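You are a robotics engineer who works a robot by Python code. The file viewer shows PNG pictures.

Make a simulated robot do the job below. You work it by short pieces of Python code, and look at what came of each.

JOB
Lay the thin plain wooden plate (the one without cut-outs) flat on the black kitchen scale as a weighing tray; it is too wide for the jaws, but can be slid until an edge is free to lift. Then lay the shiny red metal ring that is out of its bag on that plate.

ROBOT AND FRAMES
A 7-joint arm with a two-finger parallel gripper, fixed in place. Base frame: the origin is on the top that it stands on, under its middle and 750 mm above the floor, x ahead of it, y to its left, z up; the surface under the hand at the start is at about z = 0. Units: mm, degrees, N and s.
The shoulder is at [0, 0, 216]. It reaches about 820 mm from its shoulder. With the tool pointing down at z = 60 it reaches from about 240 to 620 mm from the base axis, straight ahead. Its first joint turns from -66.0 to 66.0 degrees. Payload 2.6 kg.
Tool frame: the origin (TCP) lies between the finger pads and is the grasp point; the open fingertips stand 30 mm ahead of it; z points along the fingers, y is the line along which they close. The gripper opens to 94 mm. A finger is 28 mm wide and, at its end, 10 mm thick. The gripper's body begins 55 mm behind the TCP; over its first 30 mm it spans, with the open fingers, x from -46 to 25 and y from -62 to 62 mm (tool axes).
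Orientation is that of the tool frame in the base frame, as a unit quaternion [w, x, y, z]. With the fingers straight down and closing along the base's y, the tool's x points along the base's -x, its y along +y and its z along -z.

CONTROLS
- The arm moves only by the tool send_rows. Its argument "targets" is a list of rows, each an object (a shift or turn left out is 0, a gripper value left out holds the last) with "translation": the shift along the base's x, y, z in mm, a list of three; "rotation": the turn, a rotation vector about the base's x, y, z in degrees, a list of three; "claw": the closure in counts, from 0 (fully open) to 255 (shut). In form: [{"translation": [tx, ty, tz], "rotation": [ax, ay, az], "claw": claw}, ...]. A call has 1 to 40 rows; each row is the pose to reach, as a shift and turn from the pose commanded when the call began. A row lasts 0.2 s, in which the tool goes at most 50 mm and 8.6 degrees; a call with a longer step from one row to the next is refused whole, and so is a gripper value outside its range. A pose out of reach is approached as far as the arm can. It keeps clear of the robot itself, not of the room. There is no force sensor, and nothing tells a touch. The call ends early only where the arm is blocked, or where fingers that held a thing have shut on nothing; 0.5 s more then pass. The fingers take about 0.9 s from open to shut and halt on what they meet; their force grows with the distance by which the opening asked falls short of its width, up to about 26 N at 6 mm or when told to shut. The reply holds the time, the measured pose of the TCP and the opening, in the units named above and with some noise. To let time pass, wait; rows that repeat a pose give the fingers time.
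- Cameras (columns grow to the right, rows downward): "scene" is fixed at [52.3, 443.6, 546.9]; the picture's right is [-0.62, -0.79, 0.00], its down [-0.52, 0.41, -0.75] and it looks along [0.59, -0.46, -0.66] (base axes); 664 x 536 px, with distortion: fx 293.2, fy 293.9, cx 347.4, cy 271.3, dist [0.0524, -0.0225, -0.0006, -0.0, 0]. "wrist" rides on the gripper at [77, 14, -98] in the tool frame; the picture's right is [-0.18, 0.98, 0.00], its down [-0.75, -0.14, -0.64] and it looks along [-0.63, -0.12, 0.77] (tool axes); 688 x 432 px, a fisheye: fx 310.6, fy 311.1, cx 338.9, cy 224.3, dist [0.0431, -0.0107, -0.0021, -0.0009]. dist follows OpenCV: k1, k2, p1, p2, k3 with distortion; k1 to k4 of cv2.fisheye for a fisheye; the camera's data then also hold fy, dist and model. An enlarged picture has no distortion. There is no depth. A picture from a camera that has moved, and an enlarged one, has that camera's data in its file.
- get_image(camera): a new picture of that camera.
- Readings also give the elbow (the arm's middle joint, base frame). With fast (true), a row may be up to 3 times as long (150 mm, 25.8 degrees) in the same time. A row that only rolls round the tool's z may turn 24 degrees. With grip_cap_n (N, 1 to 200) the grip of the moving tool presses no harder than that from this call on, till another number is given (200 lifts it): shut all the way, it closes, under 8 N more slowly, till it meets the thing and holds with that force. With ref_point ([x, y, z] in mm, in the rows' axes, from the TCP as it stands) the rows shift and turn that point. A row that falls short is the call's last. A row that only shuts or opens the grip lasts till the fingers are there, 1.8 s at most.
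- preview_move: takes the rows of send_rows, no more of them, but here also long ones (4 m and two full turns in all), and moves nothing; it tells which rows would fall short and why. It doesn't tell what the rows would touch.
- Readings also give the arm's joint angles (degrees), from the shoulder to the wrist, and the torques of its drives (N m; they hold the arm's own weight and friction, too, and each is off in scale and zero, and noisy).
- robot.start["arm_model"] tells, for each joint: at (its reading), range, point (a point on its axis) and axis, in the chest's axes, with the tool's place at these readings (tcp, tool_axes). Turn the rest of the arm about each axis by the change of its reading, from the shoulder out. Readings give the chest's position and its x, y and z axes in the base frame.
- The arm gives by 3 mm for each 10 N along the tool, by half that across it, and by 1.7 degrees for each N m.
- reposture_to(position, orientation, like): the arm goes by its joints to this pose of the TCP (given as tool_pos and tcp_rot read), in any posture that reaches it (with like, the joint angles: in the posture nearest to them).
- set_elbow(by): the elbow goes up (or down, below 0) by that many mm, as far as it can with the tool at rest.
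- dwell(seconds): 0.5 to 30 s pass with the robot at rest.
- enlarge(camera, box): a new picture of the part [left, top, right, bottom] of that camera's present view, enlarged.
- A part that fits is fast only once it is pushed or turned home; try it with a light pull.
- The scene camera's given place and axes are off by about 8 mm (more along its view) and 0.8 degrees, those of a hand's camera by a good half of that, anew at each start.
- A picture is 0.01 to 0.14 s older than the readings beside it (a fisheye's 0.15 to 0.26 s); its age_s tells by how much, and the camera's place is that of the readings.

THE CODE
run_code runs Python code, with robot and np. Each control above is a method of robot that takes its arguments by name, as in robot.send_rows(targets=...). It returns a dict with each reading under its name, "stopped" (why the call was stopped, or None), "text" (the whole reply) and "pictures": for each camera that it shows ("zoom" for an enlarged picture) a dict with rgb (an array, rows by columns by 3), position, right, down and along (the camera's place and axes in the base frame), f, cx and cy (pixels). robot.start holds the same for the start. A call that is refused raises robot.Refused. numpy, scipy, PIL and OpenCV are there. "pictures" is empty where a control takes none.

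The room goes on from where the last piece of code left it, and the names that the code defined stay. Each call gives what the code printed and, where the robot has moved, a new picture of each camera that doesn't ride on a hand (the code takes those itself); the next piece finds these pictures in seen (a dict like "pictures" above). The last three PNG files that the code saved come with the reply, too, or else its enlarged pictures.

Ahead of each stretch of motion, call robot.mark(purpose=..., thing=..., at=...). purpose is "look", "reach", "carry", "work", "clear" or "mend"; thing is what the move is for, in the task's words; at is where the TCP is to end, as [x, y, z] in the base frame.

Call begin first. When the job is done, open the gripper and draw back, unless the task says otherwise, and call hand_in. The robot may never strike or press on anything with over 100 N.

Request:
begin()

```text
The code runs in /workdir/runs/start0.
clock: 0.0
tool_pos: [377.3, 46.3, 274.1]
tcp_rot: [0.0, 0.0, 1.0, -0.001]
gripper_width: 94.0
joint angles: [-6.7, 8.2, 0.4, 95.1, -27.3, 91.6, -20.2]
joint torques: [-0.54, -7.64, -0.11, -5.27, 0.05, -0.01, -0.05]
elbow: [70.3, 7.9, 518.9]
chest position: [-0.2, 0.7, 215.5]
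chest axes: [[1.0, 0.0, 0.0], [0.0, 1.0, 0.0], [0.0, 0.0, 1.0]]
at 0 s; pictures: scene
```

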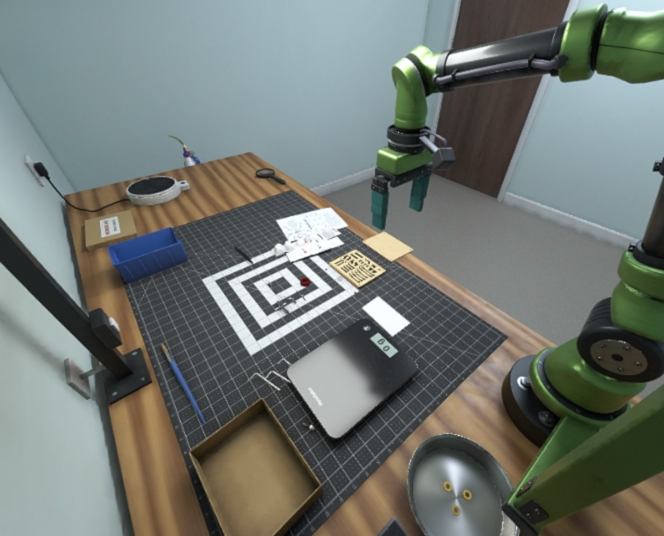

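```python
from PIL import Image
print(robot.start.keys())
print(robot.start['arm_model'])
r=robot.enlarge(camera='scene', box=[320,200,440,300]); z1=r['pictures']['zoom']; Image.fromarray(z1['rgb']).save('a.png')
print({k:v for k,v in z1.items() if k!='rgb'}, z1['rgb'].shape)
r=robot.enlarge(camera='scene', box=[250,215,370,320]); z2=r['pictures']['zoom']; Image.fromarray(z2['rgb']).save('b.png')
r=robot.get_image(camera='wrist'); w0=r['pictures']['wrist']; Image.fromarray(w0['rgb']).save('c.png')
print({k:v for k,v in w0.items() if k!='rgb'})
print(r['text'])
```

```text
dict_keys(['stopped', 'text', 'clock', 'tool_pos', 'tcp_rot', 'gripper_width', 'joint angles', 'joint torques', 'elbow', 'chest position', 'chest axes', 'pictures', 'arm_model'])
{'at': [-6.66, 8.15, 0.36, 95.13, -27.26, 91.56, -20.17], 'range': [[-64.0, 64.0], [-84.0, 118.0], [-147.0, 147.0], [2.0, 147.0], [-164.0, 164.0], [-164.0, 164.0], [-172.0, 172.0]], 'point': [[0.0, 0.0, -116.0], [0.0, 0.0, 0.0], [13.1, 1.5, 92.1], [71.0, 8.5, 302.9], [173.1, 21.0, 307.2], [376.7, 46.2, 258.8], [376.8, 46.2, 193.8]], 'axis': [[0.0, 0.0, -1.0], [-0.116, 0.9932, 0.0], [0.1409, 0.0165, 0.9899], [-0.1222, 0.9925, 0.0009], [0.9659, 0.1192, -0.2297], [0.2986, 0.8128, -0.5002], [0.0001, 0.0, -1.0]], 'slides': [False, False, False, False, False, False, False], 'tcp': [376.8, 46.2, 58.8], 'tool_axes': [[-1.0, 0.0, -0.0001], [0.0, 1.0, 0.0], [0.0001, 0.0, -1.0]]}
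{'position': array([ 52.3, 443.6, 546.9]), 'right': array([-0.6153, -0.7883,  0.    ]), 'down': array([-0.5242,  0.4092, -0.7469]), 'along': array([ 0.5888, -0.4596, -0.6649]), 'f': 1580.5, 'cx': 157.4, 'cy': 381.9, 'age_s': 0.033} (536, 664, 3)
{'position': array([299.7,  60.6, 372.1]), 'right': array([ 1.837e-01,  9.830e-01, -2.000e-04]), 'down': array([ 0.753 , -0.1405,  0.6429]), 'along': array([ 0.6319, -0.1183, -0.766 ]), 'f': 310.6, 'cx': 338.9, 'cy': 224.3, 'fy': 311.1, 'dist': array([ 0.0431, -0.0107, -0.0021, -0.0009]), 'model': 'fisheye', 'age_s': 0.228}
taken
at 0 s; pictures: a.png, b.png, c.png
```

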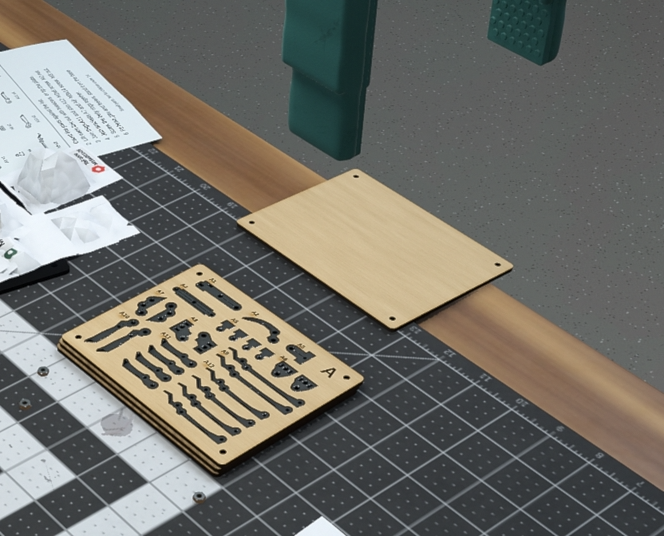

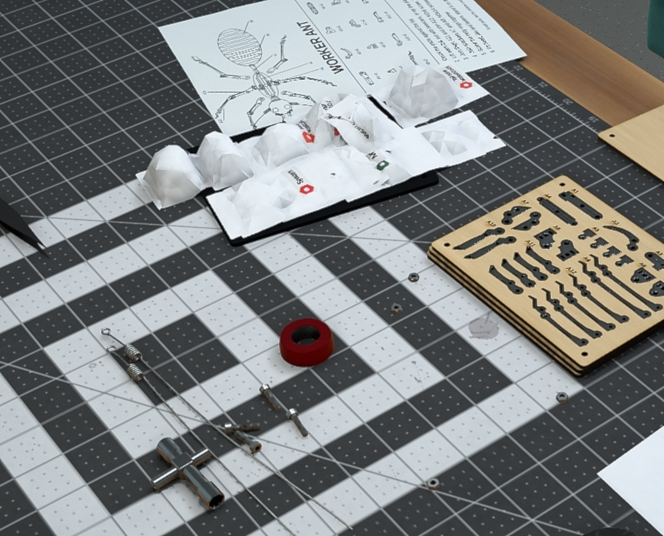

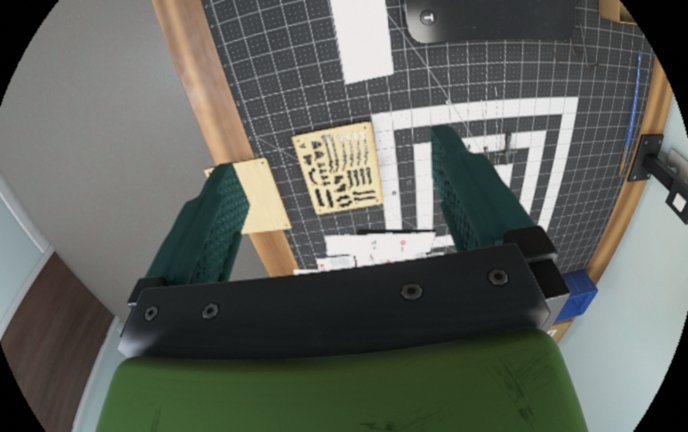

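```python
import cv2
def ray(p,u,v):
    fy=p.get('fy',p['f'])
    K=np.array([[p['f'],0,p['cx']],[0,fy,p['cy']],[0,0,1.]])
    pt=np.array([[[u,v]]],float)
    if 'dist' in p and p.get('model')=='fisheye':
        x,y=cv2.fisheye.undistortPoints(pt,K,np.array(p['dist'],float))[0,0]
    elif 'dist' in p:
        x,y=cv2.undistortPoints(pt,K,np.array(p['dist'],float))[0,0]
    else:
        x,y=(u-p['cx'])/p['f'],(v-p['cy'])/fy
    d=np.array(p['right'])*x+np.array(p['down'])*y+np.array(p['along'])
    return np.array(p['position'],float),d/np.linalg.norm(d)
def hit(p,u,v,z=0):
    o,d=ray(p,u,v); return o+d*(z-o[2])/d[2]
def proj(p,P):
    P=np.atleast_2d(np.array(P,float))-np.array(p['position'])
    c=np.stack([P@np.array(p['right']),P@np.array(p['down']),P@np.array(p['along'])],1)
    fy=p.get('fy',p['f'])
    K=np.array([[p['f'],0,p['cx']],[0,fy,p['cy']],[0,0,1.]])
    if 'dist' in p and p.get('model')=='fisheye':
        return cv2.fisheye.projectPoints(c[None],np.zeros(3),np.zeros(3),K,np.array(p['dist'],float))[0][0]
    return cv2.projectPoints(c,np.zeros(3),np.zeros(3),K,np.array(p.get('dist',np.zeros(5)),float))[0][:,0]
def tri(rs):
    A=np.zeros((3,3));b=np.zeros(3)
    for o,d in rs:
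        M=np.eye(3)-np.outer(d,d);A+=M;b+=M@o
    P=np.linalg.solve(A,b)
    return P,[np.linalg.norm(np.cross(P-o,d)) for o,d in rs]
np.set_printoptions(precision=1,suppress=True)
for n,uv in dict(c1=(236,221),c2=(355,168),c3=(515,266),c4=(393,329),h1=(251.5,222.5),h2=(355.5,177),h3=(497.5,264.5),h4=(392.5,318.5)).items(): print(n,hit(z1,*uv,3))
for n,uv in dict(e1=(0,12),e2=(325,180),e3=(493,284),e4=(663,386),m1=(160,148),m2=(420,326),m3=(663,492)).items(): print(n,hit(z1,*uv,0))
print('ring',hit(z2,306,334,10))
s0=robot.start['pictures']['scene']
print({k:v for k,v in s0.items() if k!='rgb'})
r=robot.enlarge(camera='scene', box=[270,300,440,450]); z3=r['pictures']['zoom']; Image.fromarray(z3['rgb']).save('a.png')
r=robot.enlarge(camera='scene', box=[355,220,425,275]); z4=r['pictures']['zoom']; Image.fromarray(z4['rgb']).save('b.png')
r=robot.enlarge(camera='wrist', box=[170,110,410,260]); wz1=r['pictures']['zoom']; Image.fromarray(wz1['rgb']).save('c.png')
```

```text
c1 [617.2 -55.6   3. ]
c2 [ 614.5 -148.3    3. ]
c3 [ 487.3 -151.9    3. ]
c4 [489.7 -58.6   3. ]
h1 [610.5 -61.8   3. ]
h2 [ 607.3 -141.8    3. ]
h3 [ 494.4 -145.1    3. ]
h4 [496.3 -64.6   3. ]
e1 [914.6 -88.5   0. ]
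e2 [ 619.4 -128.2    0. ]
e3 [ 486.  -133.1    0. ]
e4 [ 372.7 -139.3    0. ]
m1 [708.7 -70.8   0. ]
m2 [485.  -74.7   0. ]
m3 [323.4 -77.6   0. ]
ring [568.2 183.4  10. ]
{'position': array([ 52.3, 443.6, 546.9]), 'right': array([-0.6, -0.8,  0. ]), 'down': array([-0.5,  0.4, -0.7]), 'along': array([ 0.6, -0.5, -0.7]), 'f': 293.2, 'cx': 347.4, 'cy': 271.3, 'fy': 293.9, 'dist': array([ 0.1, -0. , -0. , -0. ,  0. ]), 'model': 'radial', 'age_s': 0.033}
at 0 s; pictures: a.png, b.png, c.png
```

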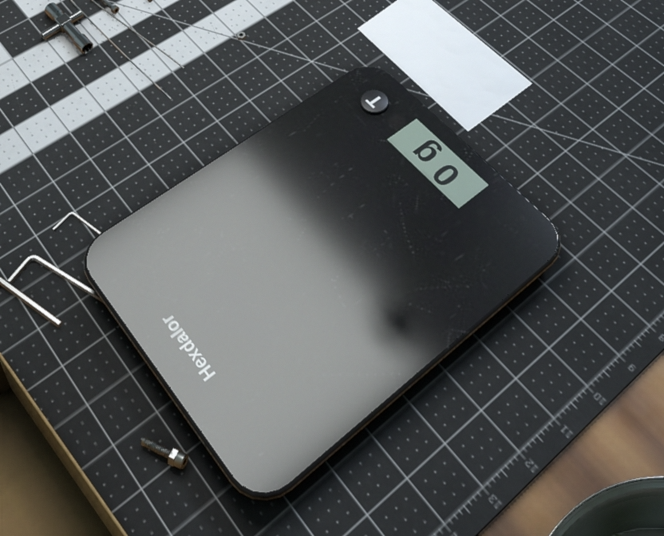

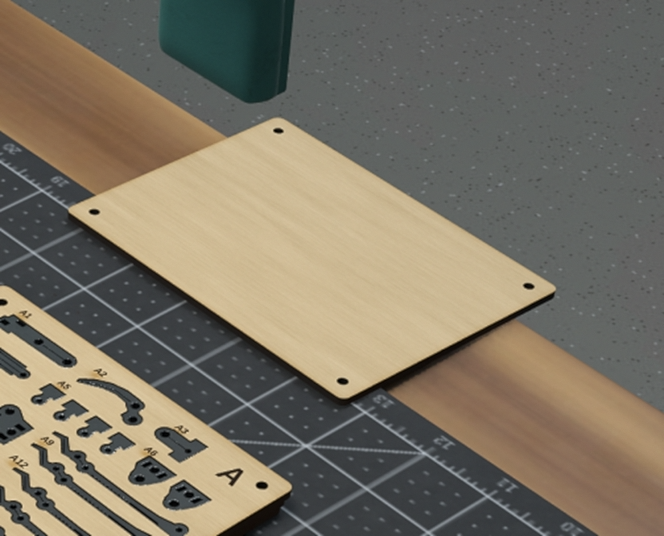

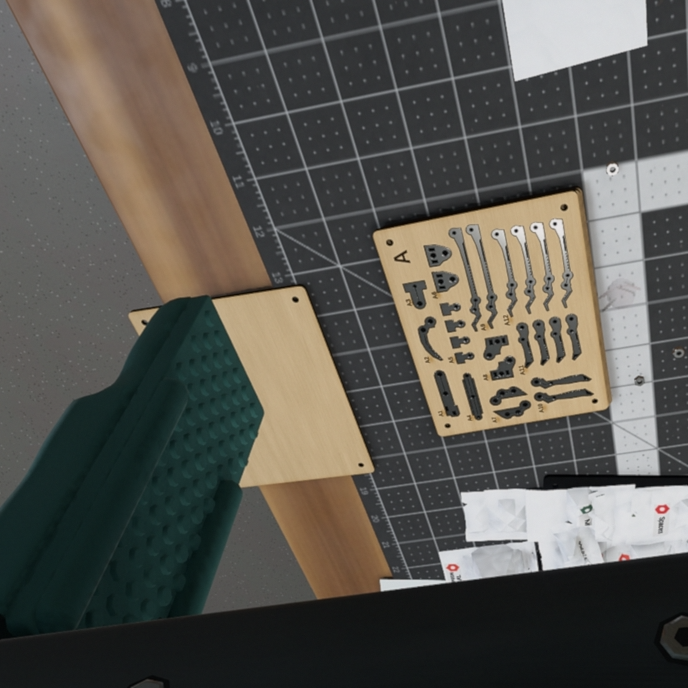

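```python
np.set_printoptions(precision=2,suppress=True)
print({k:v for k,v in wz1.items() if k!='rgb'})
pairs=dict(h4=((342.5,381.5),(296,299.5)),h1=((94,212),(360.5,465)),h3=((528.5,286.5),(145,322.5)),A=((261.5,485.5),(389.5,242.5)))
for n,(a,b) in pairs.items():
    print(n,tri([ray(z4,*a),ray(wz1,*b)]), hit(z4,*a,3),hit(wz1,*b,3))
for uv in [(8,0),(167,303),(240,490),(285,605)]: print('edge',hit(wz1,*uv,0),hit(wz1,*uv,-3))
for uv in [(157,0),(272,284),(350,478),(392,575)]: print('mat',hit(wz1,*uv,0))
r=robot.enlarge(camera='wrist', box=[380,0,640,140]); wz2=r['pictures']['zoom']; Image.fromarray(wz2['rgb']).save('a.png')
r=robot.enlarge(camera='wrist', box=[190,140,300,250]); wz3=r['pictures']['zoom']; Image.fromarray(wz3['rgb']).save('b.png')
r=robot.enlarge(camera='scene', box=[380,238,420,268]); z5=r['pictures']['zoom']; Image.fromarray(z5['rgb']).save('c.png')
```

```text
{'position': array([299.7,  60.6, 372.1]), 'right': array([ 0.18,  0.98, -0.  ]), 'down': array([ 0.75, -0.14,  0.64]), 'along': array([ 0.63, -0.12, -0.77]), 'f': 793.8, 'cx': 495.6, 'cy': 461.2, 'age_s': 0.228}
h4 (array([492.78, -76.86,  -6.51]), [np.float64(11.245970102658251), np.float64(11.245970102658164)]) [496.42 -64.6    3.  ] [477.61 -78.02   3.  ]
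h1 (array([626.76, -87.17, -25.64]), [np.float64(10.069911729999204), np.float64(10.069911729999259)]) [610.58 -61.87   3.  ] [592.04 -77.9    3.  ]
h3 (array([ 489.3 , -158.72,   -3.71]), [np.float64(12.137123588080172), np.float64(12.13712358808)]) [ 494.27 -145.16    3.  ] [ 475.87 -161.27    3.  ]
A (array([468.07, -18.12,  -0.74]), [np.float64(10.896228642817881), np.float64(10.8962286428178)]) [476.38 -11.94   3.  ] [456.2  -21.97   3.  ]
edge [ 326.34 -148.57    0.  ] [ 326.55 -150.25   -3.  ]
edge [ 468.59 -146.34    0.  ] [ 469.95 -148.01   -3.  ]
edge [ 600.38 -159.83    0.  ] [ 602.8  -161.61   -3.  ]
edge [ 711.96 -171.17    0.  ] [ 715.28 -173.04   -3.  ]
mat [337.6 -88.3   0. ]
mat [468.29 -88.26  -0.  ]
mat [603.44 -88.55  -0.  ]
mat [695.03 -86.7    0.  ]
at 0 s; pictures: a.png, b.png, c.png
```

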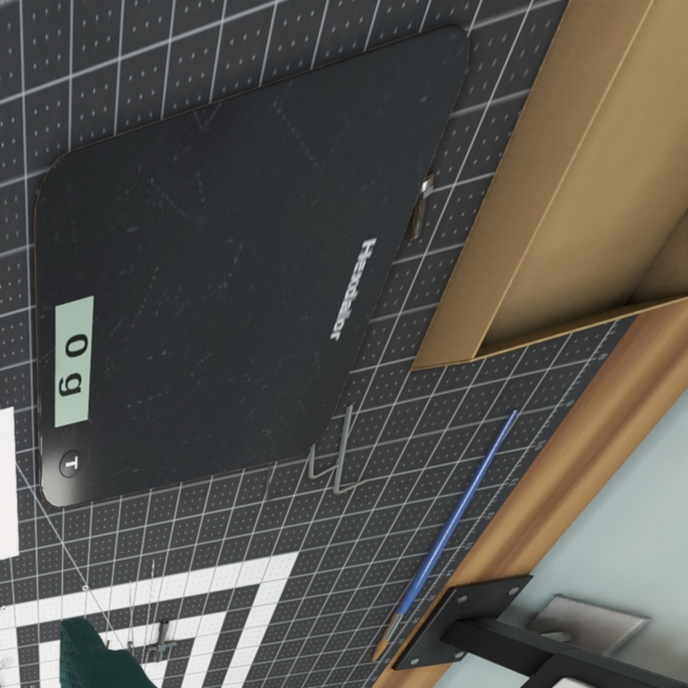

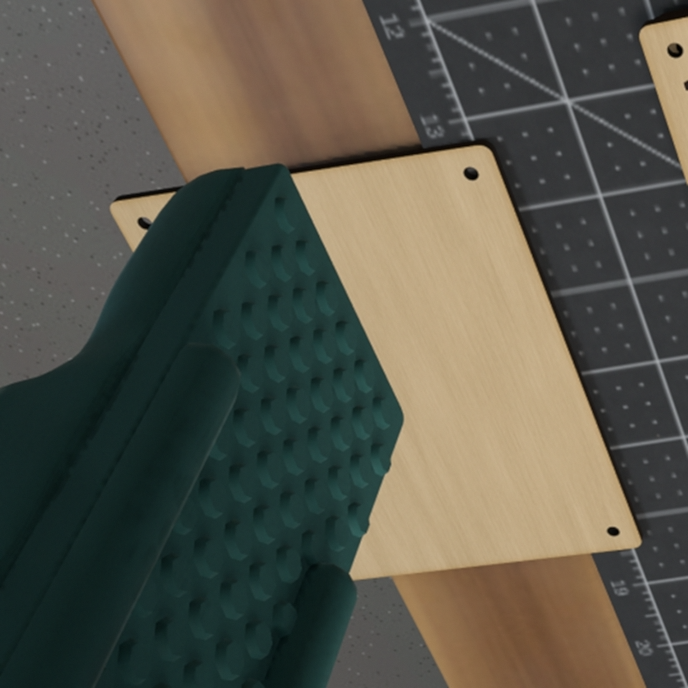

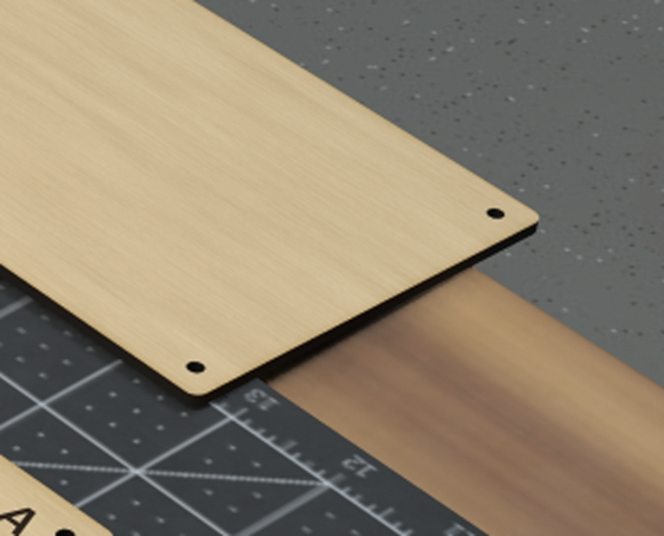

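```python
def zoom(cam,box):
    return robot.enlarge(camera=cam, box=box)['pictures']['zoom']
SZ=[zoom('scene',b) for b in ([110,190,290,335],[250,180,430,325],[340,260,520,405],[130,300,310,445],[260,370,440,515])]
WZ=[zoom('wrist',b) for b in ([180,0,400,220],[380,0,600,220],[500,30,688,218])]
def ortho(ps,x0=100,x1=850,y0=-200,y1=550,z=0,s=1.3):
    xs=np.arange(x1,x0,-1/s); ys=np.arange(y1,y0,-1/s)
    X,Y=np.meshgrid(xs,ys,indexing='ij')
    P=np.stack([X.ravel(),Y.ravel(),np.full(X.size,z)],1)
    out=np.zeros(X.shape+(3,),np.uint8)
    for p in ps:
        Q=P-p['position']; c=np.stack([Q@p['right'],Q@p['down'],Q@p['along']],1)
        u=(p['f']*c[:,0]/c[:,2]+p['cx']).reshape(X.shape).astype(np.float32); v=(p['f']*c[:,1]/c[:,2]+p['cy']).reshape(X.shape).astype(np.float32)
        im=cv2.remap(p['rgb'],u,v,cv2.INTER_LINEAR)
        m=(u>0)&(v>0)&(u<p['rgb'].shape[1]-1)&(v<p['rgb'].shape[0]-1)
        out[m]=im[m]
    return out
Image.fromarray(ortho(SZ)).save('a.png'); Image.fromarray(ortho(WZ)).save('b.png')
zg=zoom('scene',[350,130,470,235]); Image.fromarray(zg['rgb']).resize((1328,1072),Image.LANCZOS).save('c.png')
```

```text
at 0 s; pictures: a.png, b.png, c.png
```

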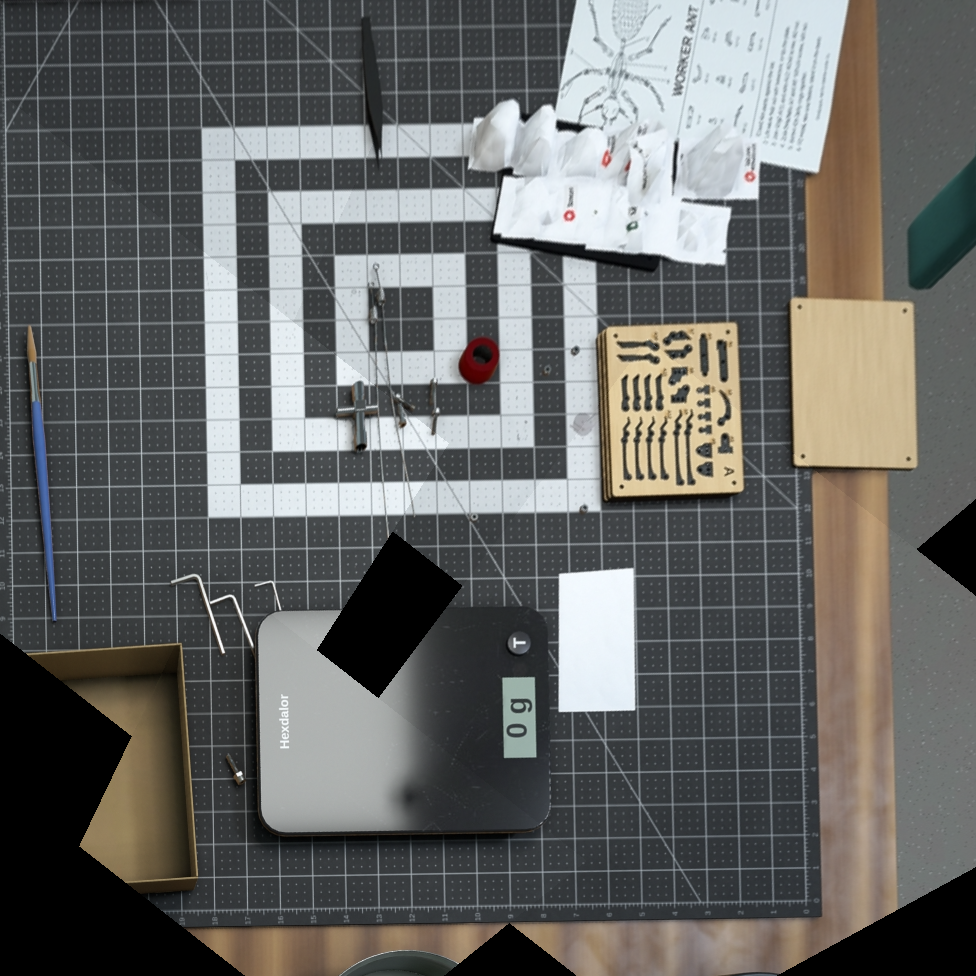

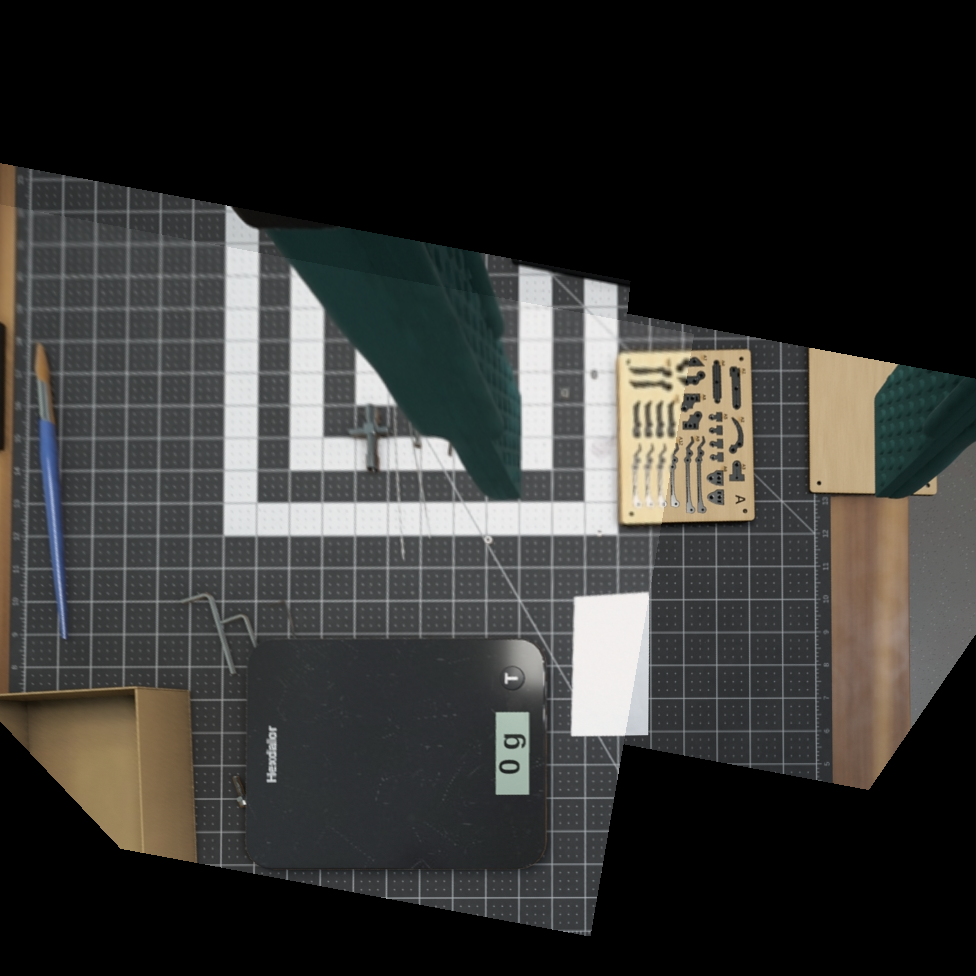

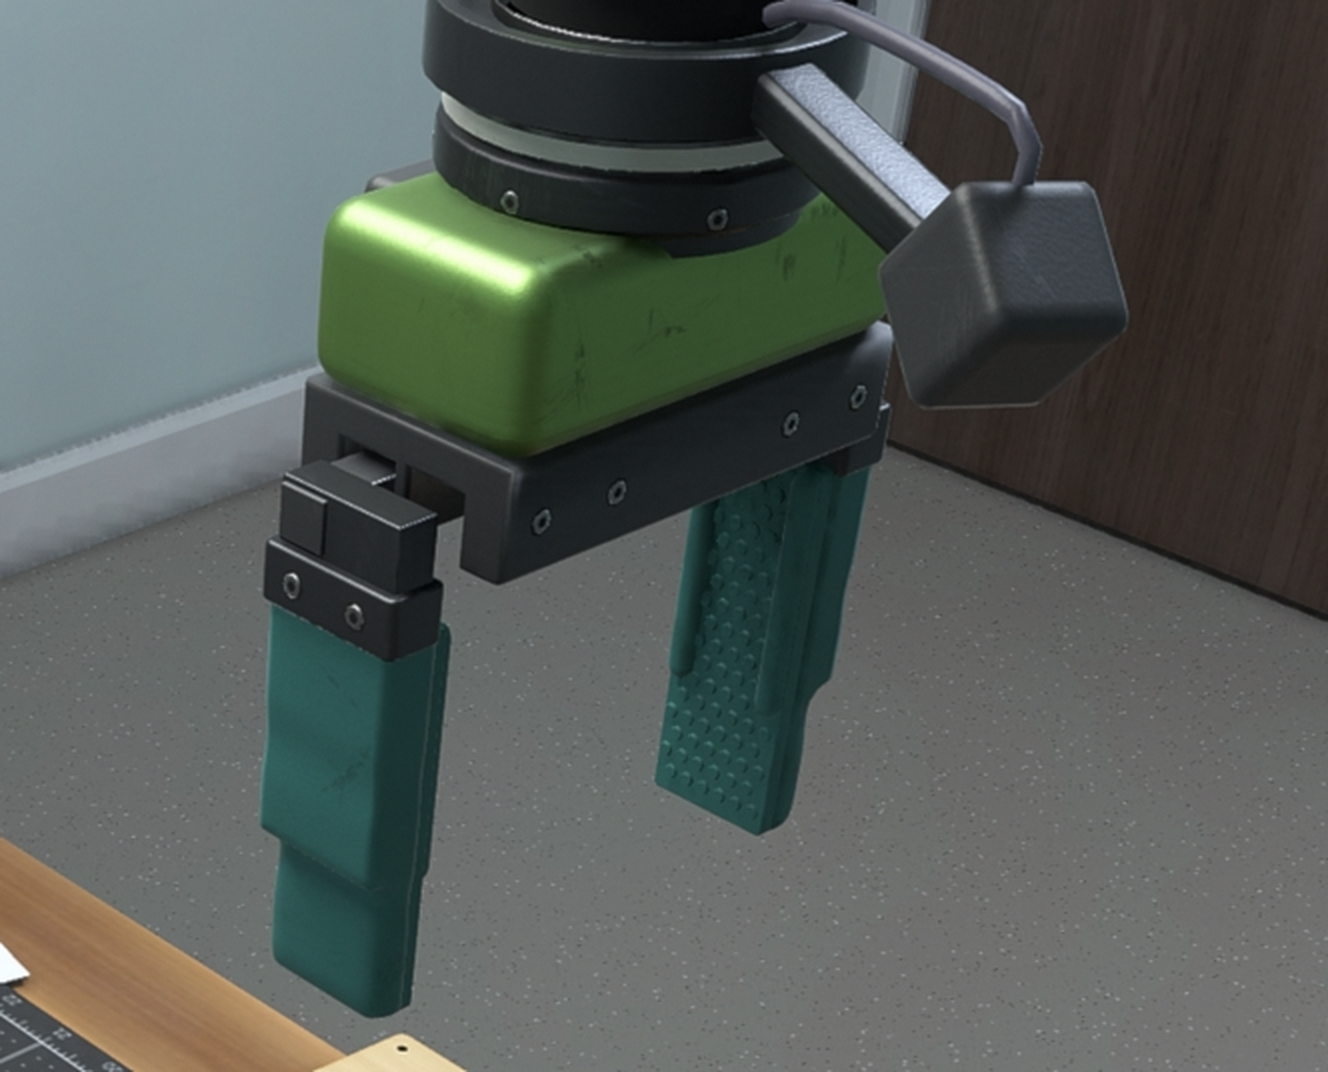

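```python
from scipy.spatial.transform import Rotation as Rot
from scipy.optimize import least_squares
from scipy import ndimage as ndi
def pj(p,P):
    Q=np.atleast_2d(P)-p['position']; c=np.stack([Q@p['right'],Q@p['down'],Q@p['along']],1)
    return np.stack([p['f']*c[:,0]/c[:,2]+p['cx'],p['f']*c[:,1]/c[:,2]+p['cy']],1)
def gridpts(p,H,search=3.5,thr=0.72,z=0):
    g=cv2.cvtColor(p['rgb'],cv2.COLOR_RGB2GRAY).astype(np.float32); h,w=g.shape
    s=4; R=9
    t=np.arange(-R*s,R*s+1)/s; T=np.maximum(np.exp(-t[:,None]**2/(2*.5**2)),np.exp(-t[None]**2/(2*.5**2))).astype(np.float32)
    n=int((R+search)*s); a=np.arange(-n,n+1)/s; A,B=np.meshgrid(a,a,indexing='ij')
    out=[]
    for i in range(1,30):
        for j in range(1,24):
            c=H@[i,j,1]; c=c[:2]/c[2]
            C=np.array([c[0],c[1],z])
            if (C-p['position'])@p['along']<20: continue
            u0=pj(p,C)[0]
            if not(0<u0[0]<w and 0<u0[1]<h): continue
            uv=pj(p,np.stack([c[0]+A.ravel(),c[1]+B.ravel(),np.full(A.size,z)],1))
            if uv.min()<0 or uv[:,0].max()>w-1 or uv[:,1].max()>h-1: continue
            im=cv2.remap(g,uv[:,0].reshape(A.shape).astype(np.float32),uv[:,1].reshape(A.shape).astype(np.float32),cv2.INTER_CUBIC)
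            m=cv2.matchTemplate(im,T,cv2.TM_CCOEFF_NORMED); k=np.unravel_index(m.argmax(),m.shape)
            if m.max()<thr or min(k)==0 or max(k)==m.shape[0]-1: continue
            d=[]
            for ax in (0,1):
                e=np.eye(2,dtype=int)[ax]; l,c0,r_=m[tuple(k-e)],m[k],m[tuple(k+e)]
                d.append((k[ax]+.5*(l-r_)/(l-2*c0+r_)-(m.shape[0]-1)/2)/s)
            uv=pj(p,np.array([c[0]+d[0],c[1]+d[1],z]))[0]
            out.append([i,j,(uv[0]-p['cx'])/p['f'],(uv[1]-p['cy'])/p['f']])
    return np.array(out).reshape(-1,4)
o2=lambda u,v:[850-v/1.3,550-u/1.3]
Hs=cv2.getPerspectiveTransform(np.float32([[12,18],[24,18],[0,0],[12,0]]),np.float32([o2(208,517),o2(202,128),o2(806,899),o2(797,509)]))
Hw=cv2.getPerspectiveTransform(np.float32([[12,18],[20,18],[19,6],[12,0]]),np.float32([o2(224,535),o2(226,275),o2(617,305),o2(815,533)]))
GS=np.vstack([gridpts(p,Hs) for p in SZ+[z1,z3,z4]]); GW=np.vstack([gridpts(p,Hw) for p in WZ+[wz1,wz2,wz3]])
print(len(GS),len(GW))
def Rcam(p): return np.stack([p['right'],p['down'],p['along']],1)
def pnp(G):
    obj=np.c_[G[:,:2]*25.4,np.zeros(len(G))]; im=np.ascontiguousarray(G[:,2:])
    keep=np.ones(len(G),bool)
    for it in range(4):
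        ok,rv,tv=cv2.solvePnP(obj[keep],im[keep],np.eye(3),None)
        e=np.linalg.norm(cv2.projectPoints(obj,rv,tv,np.eye(3),None)[0][:,0]-im,axis=1); keep=e<3*np.median(e)
    R=cv2.Rodrigues(rv)[0]; return R.T,-R.T@tv[:,0],np.median(e),keep
for G,p in ((GS,z1),(GW,wz1)):
    R,C,e,k=pnp(G); M=Rcam(p)@R.T
    print(C,e*1000,k.sum(),'mat->base rot',Rot.from_matrix(M).as_rotvec(degrees=True),'origin if unrotated',p['position']-C)
wf=[zoom('wrist',[130,150,290,310]),zoom('wrist',[410,110,570,270])]
Image.fromarray(wf[0]['rgb']).save('a.png');Image.fromarray(wf[1]['rgb']).save('b.png')
```

```text
410 344
[-101.    517.86  548.65] 0.11182340244305994 405 mat->base rot [0.03 0.37 0.93] origin if unrotated [153.3  -74.26  -1.75]
[159.96 137.76 372.11] 0.44619376673422373 338 mat->base rot [-0.05  0.7   0.17] origin if unrotated [139.74 -77.16  -0.01]
at 0 s; pictures: a.png, b.png
```

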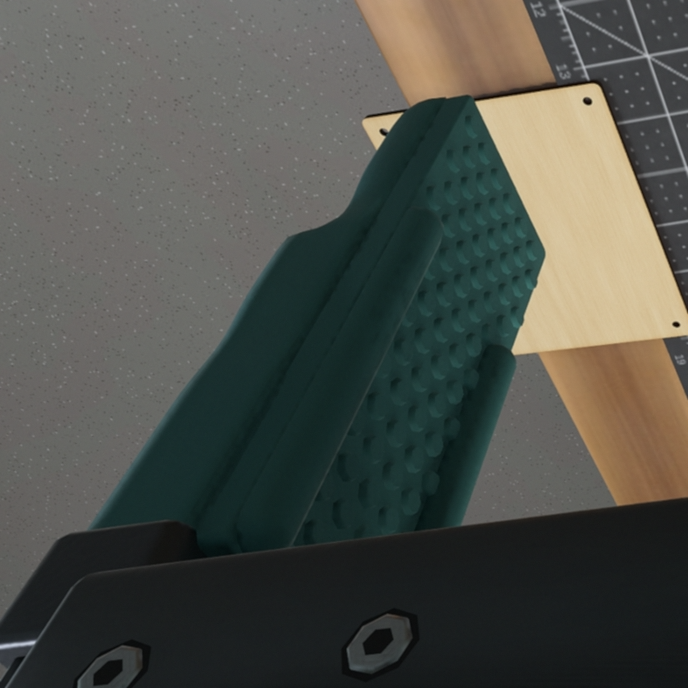

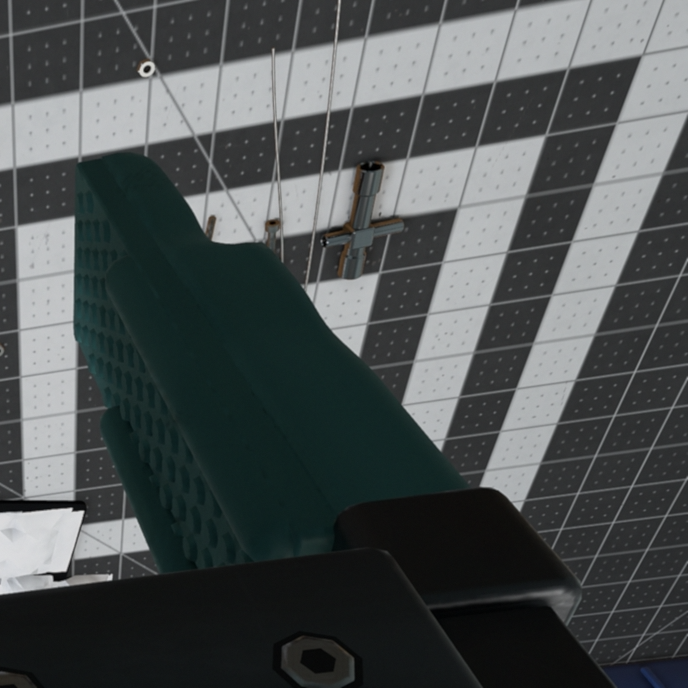

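```python
Rs,Cs,_,_=pnp(GS); Rw,Cw,_,_=pnp(GW)
def fix(p,R,C):
    q=dict(p); q['position']=np.array(C); q['right'],q['down'],q['along']=R[:,0],R[:,1],R[:,2]; return q
zgm=fix(zg,Rs,Cs); wfm=[fix(p,Rw,Cw) for p in wf]; w0m=fix(w0,Rw,Cw)
h=lambda u,v:((u+.5)/2-.5,(v+.5)/2-.5)
for n,a,p,b in [('x-14 y-47',(655,782),wfm[0],(546,254)),('x+14 y-47',(758,834),wfm[0],(473,96)),('x+14 y+47',(411,1004),wfm[1],(77,163)),
   ('s1',(858,397),wfm[0],(113,671)),('s2',(791,423),wfm[0],(380,645)),('s3',(617,492),w0m,(412,291)),('s4',(541,521),wfm[1],(317,662))]:
    P,e=tri([ray(zgm,*h(*a)),ray(p,*b)]); print(n,P,np.round(e[0],2))
ps=[];qs=[]
for i in range(8):
    r=robot.get_image(camera='wrist'); ps.append(r['pictures']['wrist']['position'])
print(np.array(ps), r.keys())
```

```text
x-14 y-47 [247.57  73.28 242.37] 0.24
x+14 y-47 [220.22  73.72 242.77] 0.24
x+14 y+47 [220.05 168.99 242.64] 0.18
s1 [208.64  83.   336.86] 0.05
s2 [209.17  99.95 336.68] 0.15
s3 [209.39 142.83 336.35] 0.08
s4 [209.54 160.51 336.36] 0.03
[[299.7  60.6 372.1]
 [299.7  60.6 372.1]
 [299.7  60.6 372.1]
 [299.7  60.6 372.1]
 [299.7  60.6 372.1]
 [299.7  60.6 372.1]
 [299.7  60.6 372.1]
 [299.7  60.6 372.1]] dict_keys(['stopped', 'text', 'taken', 'pictures'])
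at 0 s; pictures: none, as the robot has not moved
```

```python
def setcal(yaw,O):
    global Rm,Om,RS,CS
    Rm=Rot.from_euler('z',yaw,degrees=True).as_matrix(); Om=np.array(O); RS=Rm@Rs; CS=Rm@Cs+Om
yaw=0.2; Rm=Rot.from_euler('z',yaw,degrees=True).as_matrix()
setcal(yaw,np.array([376.9,46.3,244.2])-Rm@[233.9,121.3,242.6]); print(Om,CS)
S=lambda p:fix(p,RS,CS)
W0=lambda p:fix(p,Rm@Rw,Rm@Cw+Om)
def blob(p,u,v,r=9):
    g=p['rgb'].astype(float).mean(2); u0,v0=int(round(u)),int(round(v)); a=g[v0-r:v0+r+1,u0-r:u0+r+1]
    w=np.clip((np.median(a)*.75-a),0,None); c=ndi.center_of_mass(w); return u0-r+c[1],v0-r+c[0]
for n,a,b in [('h4',blob(z4,342.5,381.5),blob(wz3,471,173,11)),('h1',blob(z4,94,212,7),blob(wz3,613,531)),('h3',blob(z4,528.5,286.5,8),(145,223))]:
    print(n,tri([ray(S(z4),*a),ray(W0(wz3),*b)]))
print('T',tri([ray(S(z3),374.5,101),ray(W0(wz2),70,464)]))
for a,b in [((417,119),(55,426)),((387,140),(89,420)),((459,208),(93,296)),((490,184),(56,304))]:
    print('disp',tri([ray(S(z3),*a),ray(W0(wz2),*b)]))
print('H',tri([ray(S(z3),209,377),ray(W0(wz2),369,246)]))
for z in (0,):
    for uv in [(0,12),(325,180),(493,284),(663,386)]: print('edgeS',hit(S(z1),*uv,z))
    for uv in [(94,0),(188,183),(395,577),(452,686)]: print('edgeW',hit(W0(wz3),*uv,z))
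for n,uv in dict(c1=(65,210),c2=(277,115),c3=(559,289),c4=(345,401)).items(): print(n,hit(S(z4),*uv,3),hit(S(z4),*uv,5))
zr=zoom('scene',[285,267,325,299]); Image.fromarray(zr['rgb']).save('a.png')
zs=zoom('scene',[310,400,370,448]); Image.fromarray(zs['rgb']).save('b.png')
zb=zoom('scene',[265,215,345,280]); Image.fromarray(zb['rgb']).save('c.png')
```

```text
[143.42 -75.82   1.6 ] [ 40.62 441.69 550.25]
h4 (array([485.99, -76.89,   4.92]), [np.float64(0.25389562201849875), np.float64(0.2538956220185256)])
h1 (array([601.89, -76.41,   4.98]), [np.float64(0.2615703283396698), np.float64(0.2615703283396027)])
h3 (array([ 486.21, -162.77,    0.76]), [np.float64(0.27882934555293765), np.float64(0.2788293455529654)])
T (array([334.75, 153.5 ,  21.37]), [np.float64(0.11995238751808665), np.float64(0.11995238751820078)])
disp (array([309.24, 141.69,  19.94]), [np.float64(0.1773046405204626), np.float64(0.1773046405205194)])
disp (array([309.84, 166.61,  20.27]), [np.float64(0.9675183481881242), np.float64(0.9675183481880131)])
disp (array([249.73, 165.43,  19.81]), [np.float64(0.33839379690878135), np.float64(0.33839379690872645)])
disp (array([248.99, 141.45,  21.59]), [np.float64(0.30835894939999503), np.float64(0.30835894940007164)])
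H (array([260.28, 330.15,  19.7 ]), [np.float64(0.9474267709859978), np.float64(0.9474267709858941)])
edgeS [ 914.22 -111.01    0.  ]
edgeS [ 611.46 -145.49    0.  ]
edgeS [ 475.55 -147.73    0.  ]
edgeS [ 360.33 -151.73    0.  ]
edgeW [ 430.7  -147.41    0.  ]
edgeW [ 478.33 -147.52    0.  ]
edgeW [ 611.61 -146.52   -0.  ]
edgeW [ 658.59 -146.25    0.  ]
c1 [610.3  -71.26   3.  ] [608.22 -69.39   5.  ]
c2 [ 606.68 -166.3     3.  ] [ 604.61 -164.08    5.  ]
c3 [ 476.69 -166.81    3.  ] [ 475.1  -164.58    5.  ]
c4 [479.74 -72.45   3.  ] [478.14 -70.57   5.  ]
at 0 s; pictures: a.png, b.png, c.png
```

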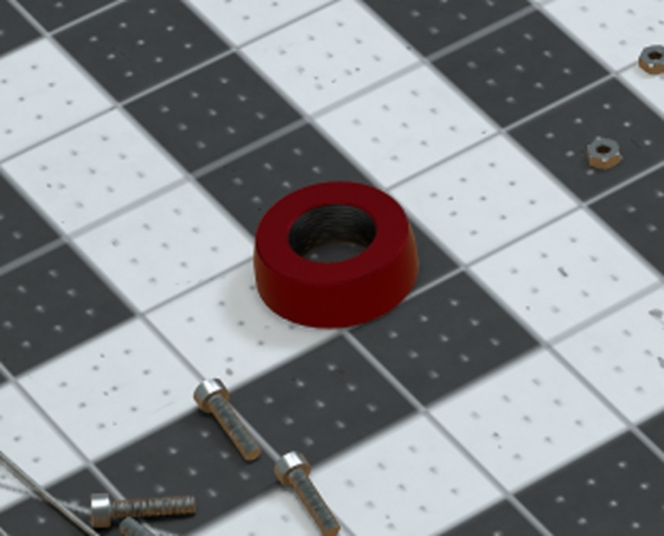

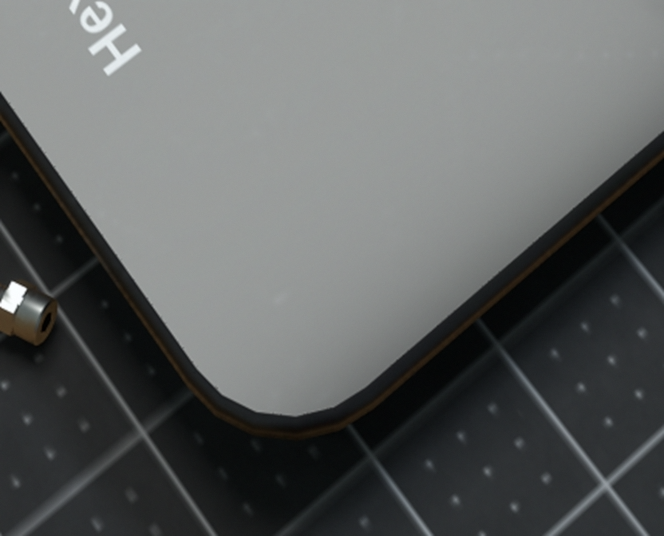

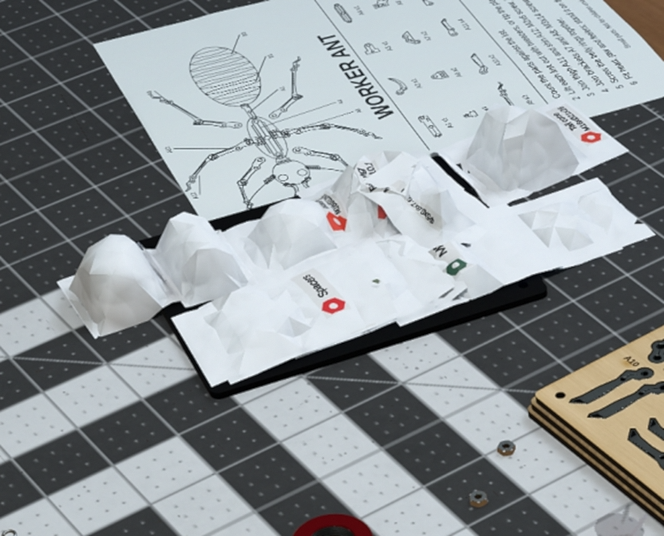

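```python
hs=[blob(z4,94,212,7),blob(z4,278,131,7),blob(z4,528.5,286.5,8),blob(z4,342.5,381.5)]
sg=np.array([[1,1,0],[1,-1,0],[-1,-1,0],[-1,1,0]])
def plate(x): return x[:3]+Rot.from_rotvec(x[3:6],degrees=True).apply(sg*[x[6]/2,x[7]/2,0])
def f(x):
    P=plate(x); return np.r_[(pj(S(z4),P)-hs).ravel(),.3*(pj(W0(wz3),P[[0,3]])-[blob(wz3,613,531),blob(wz3,471,173,11)]).ravel()]
so=least_squares(f,[544,-118,3,0,0,0,116,84]); print(so.x,so.fun); print(plate(so.x)); PL0=so.x
# plate outline in its plane
def hitpl(p,uv,x):
    R=Rot.from_rotvec(x[3:6],degrees=True); n=R.apply([0,0,1]); o,d=ray(p,*uv); P=o+d*((x[:3]-o)@n)/(d@n); return P,R.inv().apply(P-x[:3])
for uv in [(65,210),(277,115),(559,289),(345,401)]: print(*hitpl(S(z4),uv,PL0))
# scale outline
for uv in [(100,236),(345,73),(385,70),(552,222),(550,262),(285,482),(240,482),(90,280)]: print('scale',hit(S(z3),*uv,20))
# ring silhouette
rgb=zr['rgb'].astype(int); m=((rgb[...,0]-rgb[...,1])>30)&((rgb[...,0]-rgb[...,2])>30); lab,n=ndi.label(m); m=ndi.binary_fill_holes(lab==lab[290,330])
cnt=cv2.findContours(m.astype(np.uint8),cv2.RETR_EXTERNAL,cv2.CHAIN_APPROX_NONE)[0][0][:,0].astype(float)
th=np.linspace(0,2*np.pi,120); D=np.stack([np.cos(th),np.sin(th)],1)
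def g(x):
    P=np.vstack([np.c_[x[:2]+D*x[2],np.full(120,1.6)],np.c_[x[:2]+D*x[3],np.full(120,1.6+x[4])]])
    return np.r_[(pj(S(zr),P)@D.T).max(0)-(cnt@D.T).max(0)-.4, 3*(pj(S(zr),np.r_[x[:2],1.6+x[4]])[0]-[332,233.5])]
so=least_squares(g,[560,170,14,13,10]); print('ring',so.x,np.abs(so.fun).max()); RING=so.x
am=robot.start['arm_model']; q0=np.array(am['at']); AX=np.array(am['axis']); AX/=np.linalg.norm(AX,axis=1)[:,None]; PT=np.array(am['point'])+[0,0,215.5]; LIM=np.array(am['range'])
def fk(q,full=False):
    R=np.eye(3);t=np.zeros(3);pts=[]
    for i in range(7):
        pts.append(R@PT[i]+t)
        Ri=Rot.from_rotvec(AX[i]*(q[i]-q0[i]),degrees=True).as_matrix(); t=t+R@(PT[i]-Ri@PT[i]); R=R@Ri
    p=R@(np.array(am['tcp'])+[0,0,215.5])+t; Rt=R@np.array(am['tool_axes']).T
    return (p,Rt,np.array(pts)) if full else (p,Rt)
def ik(p,R,qs,w=0.02):
    def f(q):
        a,b=fk(q); return np.r_[a-p,5*Rot.from_matrix(b@R.T).as_rotvec(degrees=True),w*(q-qs)]
    s=least_squares(f,np.clip(qs,LIM[:,0]+.1,LIM[:,1]-.1),bounds=(LIM[:,0],LIM[:,1])); return s.x,np.linalg.norm(s.fun[:6])
def ori(head,pitch,up=1):
    # tool z heads 'head' deg from +x toward +y, pitched down; tool y is up (up=1) or down
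    h_,p_=np.radians([head,pitch]); z=np.array([np.cos(h_)*np.cos(p_),np.sin(h_)*np.cos(p_),-np.sin(p_)])
    y=up*np.array([np.cos(h_)*np.sin(p_),np.sin(h_)*np.sin(p_),np.cos(p_)]); return np.stack([np.cross(y,z),y,z],1)
for up in (1,-1):
  for head,x in ((90,544),(90,510),(75,535),(60,525),(45,505)):
    R=ori(head,0,up); p=np.array([x,-155,0])-30*R[:,2]; q,e=ik(p,R,q0); print(up,head,x,q.round(0),round(e,1),fk(q,True)[2][3].round())
```

```text
[ 543.93 -119.75    2.74    2.83    0.1     0.17  116.09   86.14] [-0.17 -0.12  0.04  0.02 -0.04 -0.02 -0.17 -0.09 -0.26 -0.4  -0.35 -0.47]
[[ 601.84  -76.56    4.77]
 [ 602.1  -162.59    0.52]
 [ 486.01 -162.95    0.71]
 [ 485.76  -76.91    4.96]]
[608.1  -69.28   5.12] [64.32 50.34  0.  ]
[ 609.61 -169.44    0.17] [ 65.53 -49.95  -0.  ]
[ 478.77 -169.71    0.39] [-65.3  -49.82   0.  ]
[477.9  -70.29   5.3 ] [-65.88  49.72   0.  ]
scale [361.06 332.08  20.  ]
scale [363.57 152.63  20.  ]
scale [349.51 131.34  20.  ]
scale [210.58 131.31  20.  ]
scale [194.95 150.62  20.  ]
scale [197.21 330.29  20.  ]
scale [210.25 346.52  20.  ]
scale [341.69 349.64  20.  ]
ring [561.47 172.51  14.2   13.5    9.44] 1.3191492381541252
1 90 544 [ 39. 103.  34.  10. -21. 150. -87.] 66.8 [ 239. -176.  121.]
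1 90 510 [ 41. 104.  35.  10. -32. 160. -97.] 44.8 [ 233. -181.  117.]
1 75 535 [ 41. 105.  30.  10.  -1. 136. -77.] 18.1 [ 229. -183.  112.]
1 60 525 [ 54.  89.  29.  51.  22. 102. -75.] 0.0 [ 194. -242.  194.]
1 45 505 [ 56.  78.  19.  79.  49.  91. -90.] 0.0 [ 179. -251.  257.]
-1 90 544 [  36.  103.    2.   10.  -39. -157.   40.] 66.9 [ 239. -176.  121.]
-1 90 510 [  40.  104.   19.   10.  -52. -164.   46.] 44.8 [ 233. -181.  117.]
-1 75 535 [  39.  104.    4.   10.  -50. -140.   28.] 18.2 [ 229. -183.  112.]
-1 60 525 [  49.   87.   18.   51.  -80. -109.  -11.] 0.0 [ 211. -229.  203.]
-1 45 505 [ 58.  78.  23.  79. -82. -88. -36.] 0.0 [ 171. -257.  253.]
at 0 s; pictures: none, as the robot has not moved
```

```python
from scipy.spatial.transform import Slerp
cmdP=np.array([376.9,46.3,274.2]); cmdR=ori(90,90); cmdC=0
def claw_of(w): return int(round(255*(1-w/94)))
def tcp(tip,R): return np.array(tip,float)-30*R[:,2]
def row(P,R,c=None):
    d=dict(translation=[float(v) for v in P-cmdP],rotation=[float(v) for v in Rot.from_matrix(R@cmdR.T).as_rotvec(degrees=True)])
    if c is not None: d['claw']=int(round(c))
    return d
def path(wps,v=30,w=6,blend=0.12,minrows=3):
    # wps: (fingertip centre, R, claw); corners rounded, eased in and out
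    T=np.array([cmdP+30*cmdR[:,2]]+[np.array(a[0],float) for a in wps]); Rr=Rot.from_matrix([cmdR]+[a[1] for a in wps]); C=np.array([cmdC]+[a[2] for a in wps],float)
    vs=[a[3] if len(a)>3 else v for a in wps]
    L=np.array([max(np.linalg.norm(T[i+1]-T[i])/vs[i],np.degrees((Rr[i+1]*Rr[i].inv()).magnitude())/w,.05) for i in range(len(wps))]); s=np.r_[0,np.cumsum(L)]
    tot=s[-1]; n=max(minrows,int(np.ceil(tot+1.5))); vel=np.minimum(1,np.minimum(np.arange(n)+.7,np.arange(n)[::-1]+.7)/2.2); u=np.cumsum(vel)/vel.sum()*tot
    sl=Slerp(s,Rr); out=[]
    for x in np.clip(u,0,tot):
        hw=min(blend*10,x,tot-x); xs=np.clip(x+np.linspace(-hw,hw,9),0,tot)
        t=np.array([np.interp(xs,s,T[:,k]).mean() for k in range(3)]); R=sl(xs).mean().as_matrix()
        out.append((tcp(t,R),R,np.interp(x,s,C)))
    return out
def show(r): print({k:r[k] for k in ('stopped','clock','tool_pos','tcp_rot','gripper_width','joint angles','joint torques','elbow') if k in r})
def go(pts,**kw):
    global cmdP,cmdR,cmdC,last
    last=robot.send_rows(targets=[row(*a) for a in pts],**kw); cmdP,cmdR,cmdC=pts[-1]; show(last); print('cmd',cmdP); return last
Rx=lambda a:Rot.from_euler('x',a,degrees=True).as_matrix(); Ry=lambda a:Rot.from_euler('y',a,degrees=True).as_matrix(); Rz=lambda a:Rot.from_euler('z',a,degrees=True).as_matrix()
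Rg=ori(60,0); Rd=ori(90,90)
plan=[((544,-55,25),Rd),((544,-55,3),Rd),((544,-75,3),Rd),((540,-110,35),ori(82,68)),((520,-200,35),ori(63,15)),((503,-212,5),Rg),((530,-165,4),Rg),((525,-165,120),Rg),
      ((440,60,140),Rz(45)@Rx(-12)@Rg),((308,241,110),Rz(90)@Rx(-25)@Rg),((308,241,55),Rz(90)@Rx(-25)@Rg),((335,230,32),Rz(90)@Rx(-60)@Rg),((450,200,80),ori(120,85)),((561,172,4),ori(110,90)),((280,255,26),ori(120,90))]
r=robot.preview_move(targets=[row(tcp(t,R),R) for t,R in plan]); print(r)
q=q0
for t,R in plan:
    q,e=ik(tcp(t,R),R,q); print(q.round(),round(e,1),fk(q,True)[2][[3,5]].round().tolist())
```

```text
{'stopped': None, 'text': 'every row is in reach', 'every row is in reach': '', 'pictures': {}}
[  6.  52.   1.  67. -21.  71. -25.] 0.0 [[261.0, -29.0, 382.0], [544.0, -55.0, 255.0]]
[  7.  55.   1.  67. -20.  68. -24.] 0.0 [[267.0, -30.0, 373.0], [544.0, -55.0, 233.0]]
[  9.  55.   1.  66. -20.  69. -26.] 0.0 [[267.0, -39.0, 370.0], [544.0, -75.0, 233.0]]
[ 26.  57.  10.  60.  -9.  81. -40.] 0.0 [[250.0, -114.0, 362.0], [528.0, -195.0, 248.0]]
[ 55.  81.  29.  47.   9. 102. -64.] 0.0 [[189.0, -246.0, 239.0], [419.0, -398.0, 95.0]]
[ 58.  94.  33.  39.   9. 113. -73.] 0.0 [[176.0, -252.0, 169.0], [388.0, -411.0, 5.0]]
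[ 55.  92.  35.  47.  16. 102. -70.] 0.0 [[189.0, -245.0, 182.0], [415.0, -364.0, 4.0]]
[ 60.  74.  37.  63.  22.  98. -65.] 0.0 [[166.0, -256.0, 279.0], [410.0, -364.0, 120.0]]
[ 43.  65.  44.  76.  -4. 108. -73.] 0.0 [[224.0, -184.0, 330.0], [496.0, -159.0, 181.0]]
[ 16.  64.  50.  82. -22. 107. -80.] 0.0 [[281.0, -58.0, 336.0], [488.0, 126.0, 194.0]]
[ 14.  70.  47.  80. -23. 103. -81.] 0.0 [[294.0, -53.0, 303.0], [488.0, 126.0, 139.0]]
[ 22.  57.  52.  98. -22.  67. -78.] 0.0 [[257.0, -78.0, 372.0], [435.0, 115.0, 205.0]]
[ -2.  41.  29.  82. -36.  72. -17.] 0.0 [[223.0, 23.0, 432.0], [460.0, 183.0, 309.0]]
[ -9.  65.  20.  49. -43.  81. -18.] 0.0 [[287.0, 54.0, 323.0], [561.0, 172.0, 234.0]]
[-18.  29.  29. 115. -34.  48.  18.] 0.0 [[161.0, 67.0, 473.0], [280.0, 255.0, 256.0]]
at 0 s; pictures: scene
```

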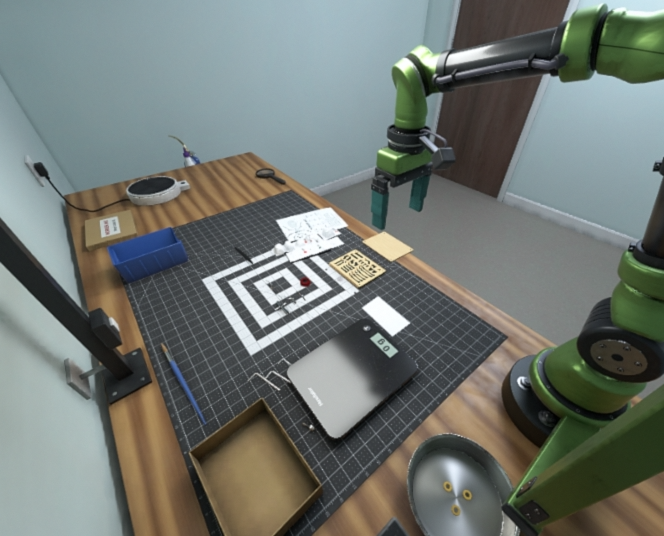

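```python
robot.mark(purpose='reach',thing='thin plain wooden plate',at=[544,-55,43])
pts=path([((538,-52,50),Rd,255,36),((544,-55,13),Rd,255,20)])
print(len(pts)); go(pts)
za=zoom('scene',[350,215,410,263]); Image.fromarray(za['rgb']).resize((1328,1072),Image.LANCZOS).save('a.png')
w1=robot.get_image(camera='wrist')['pictures']['wrist']; Image.fromarray(w1['rgb']).save('b.png')
wa=zoom('wrist',[200,0,480,280]); Image.fromarray(wa['rgb']).save('c.png')
```

```text
11
{'stopped': None, 'clock': 2.7, 'tool_pos': [543.8, -56.0, 45.2], 'tcp_rot': [0.0, 0.001, 1.0, 0.0], 'gripper_width': 0.0, 'joint angles': [4.9, 53.5, -1.8, 67.0, -17.5, 70.0, -26.1], 'joint torques': [-0.01, -13.24, -0.15, -4.89, -0.04, 0.03, -0.09], 'elbow': [266.8, -22.0, 377.5]}
cmd [544. -55.  43.]
at 3 s; pictures: scene, a.png, b.png, c.png
```

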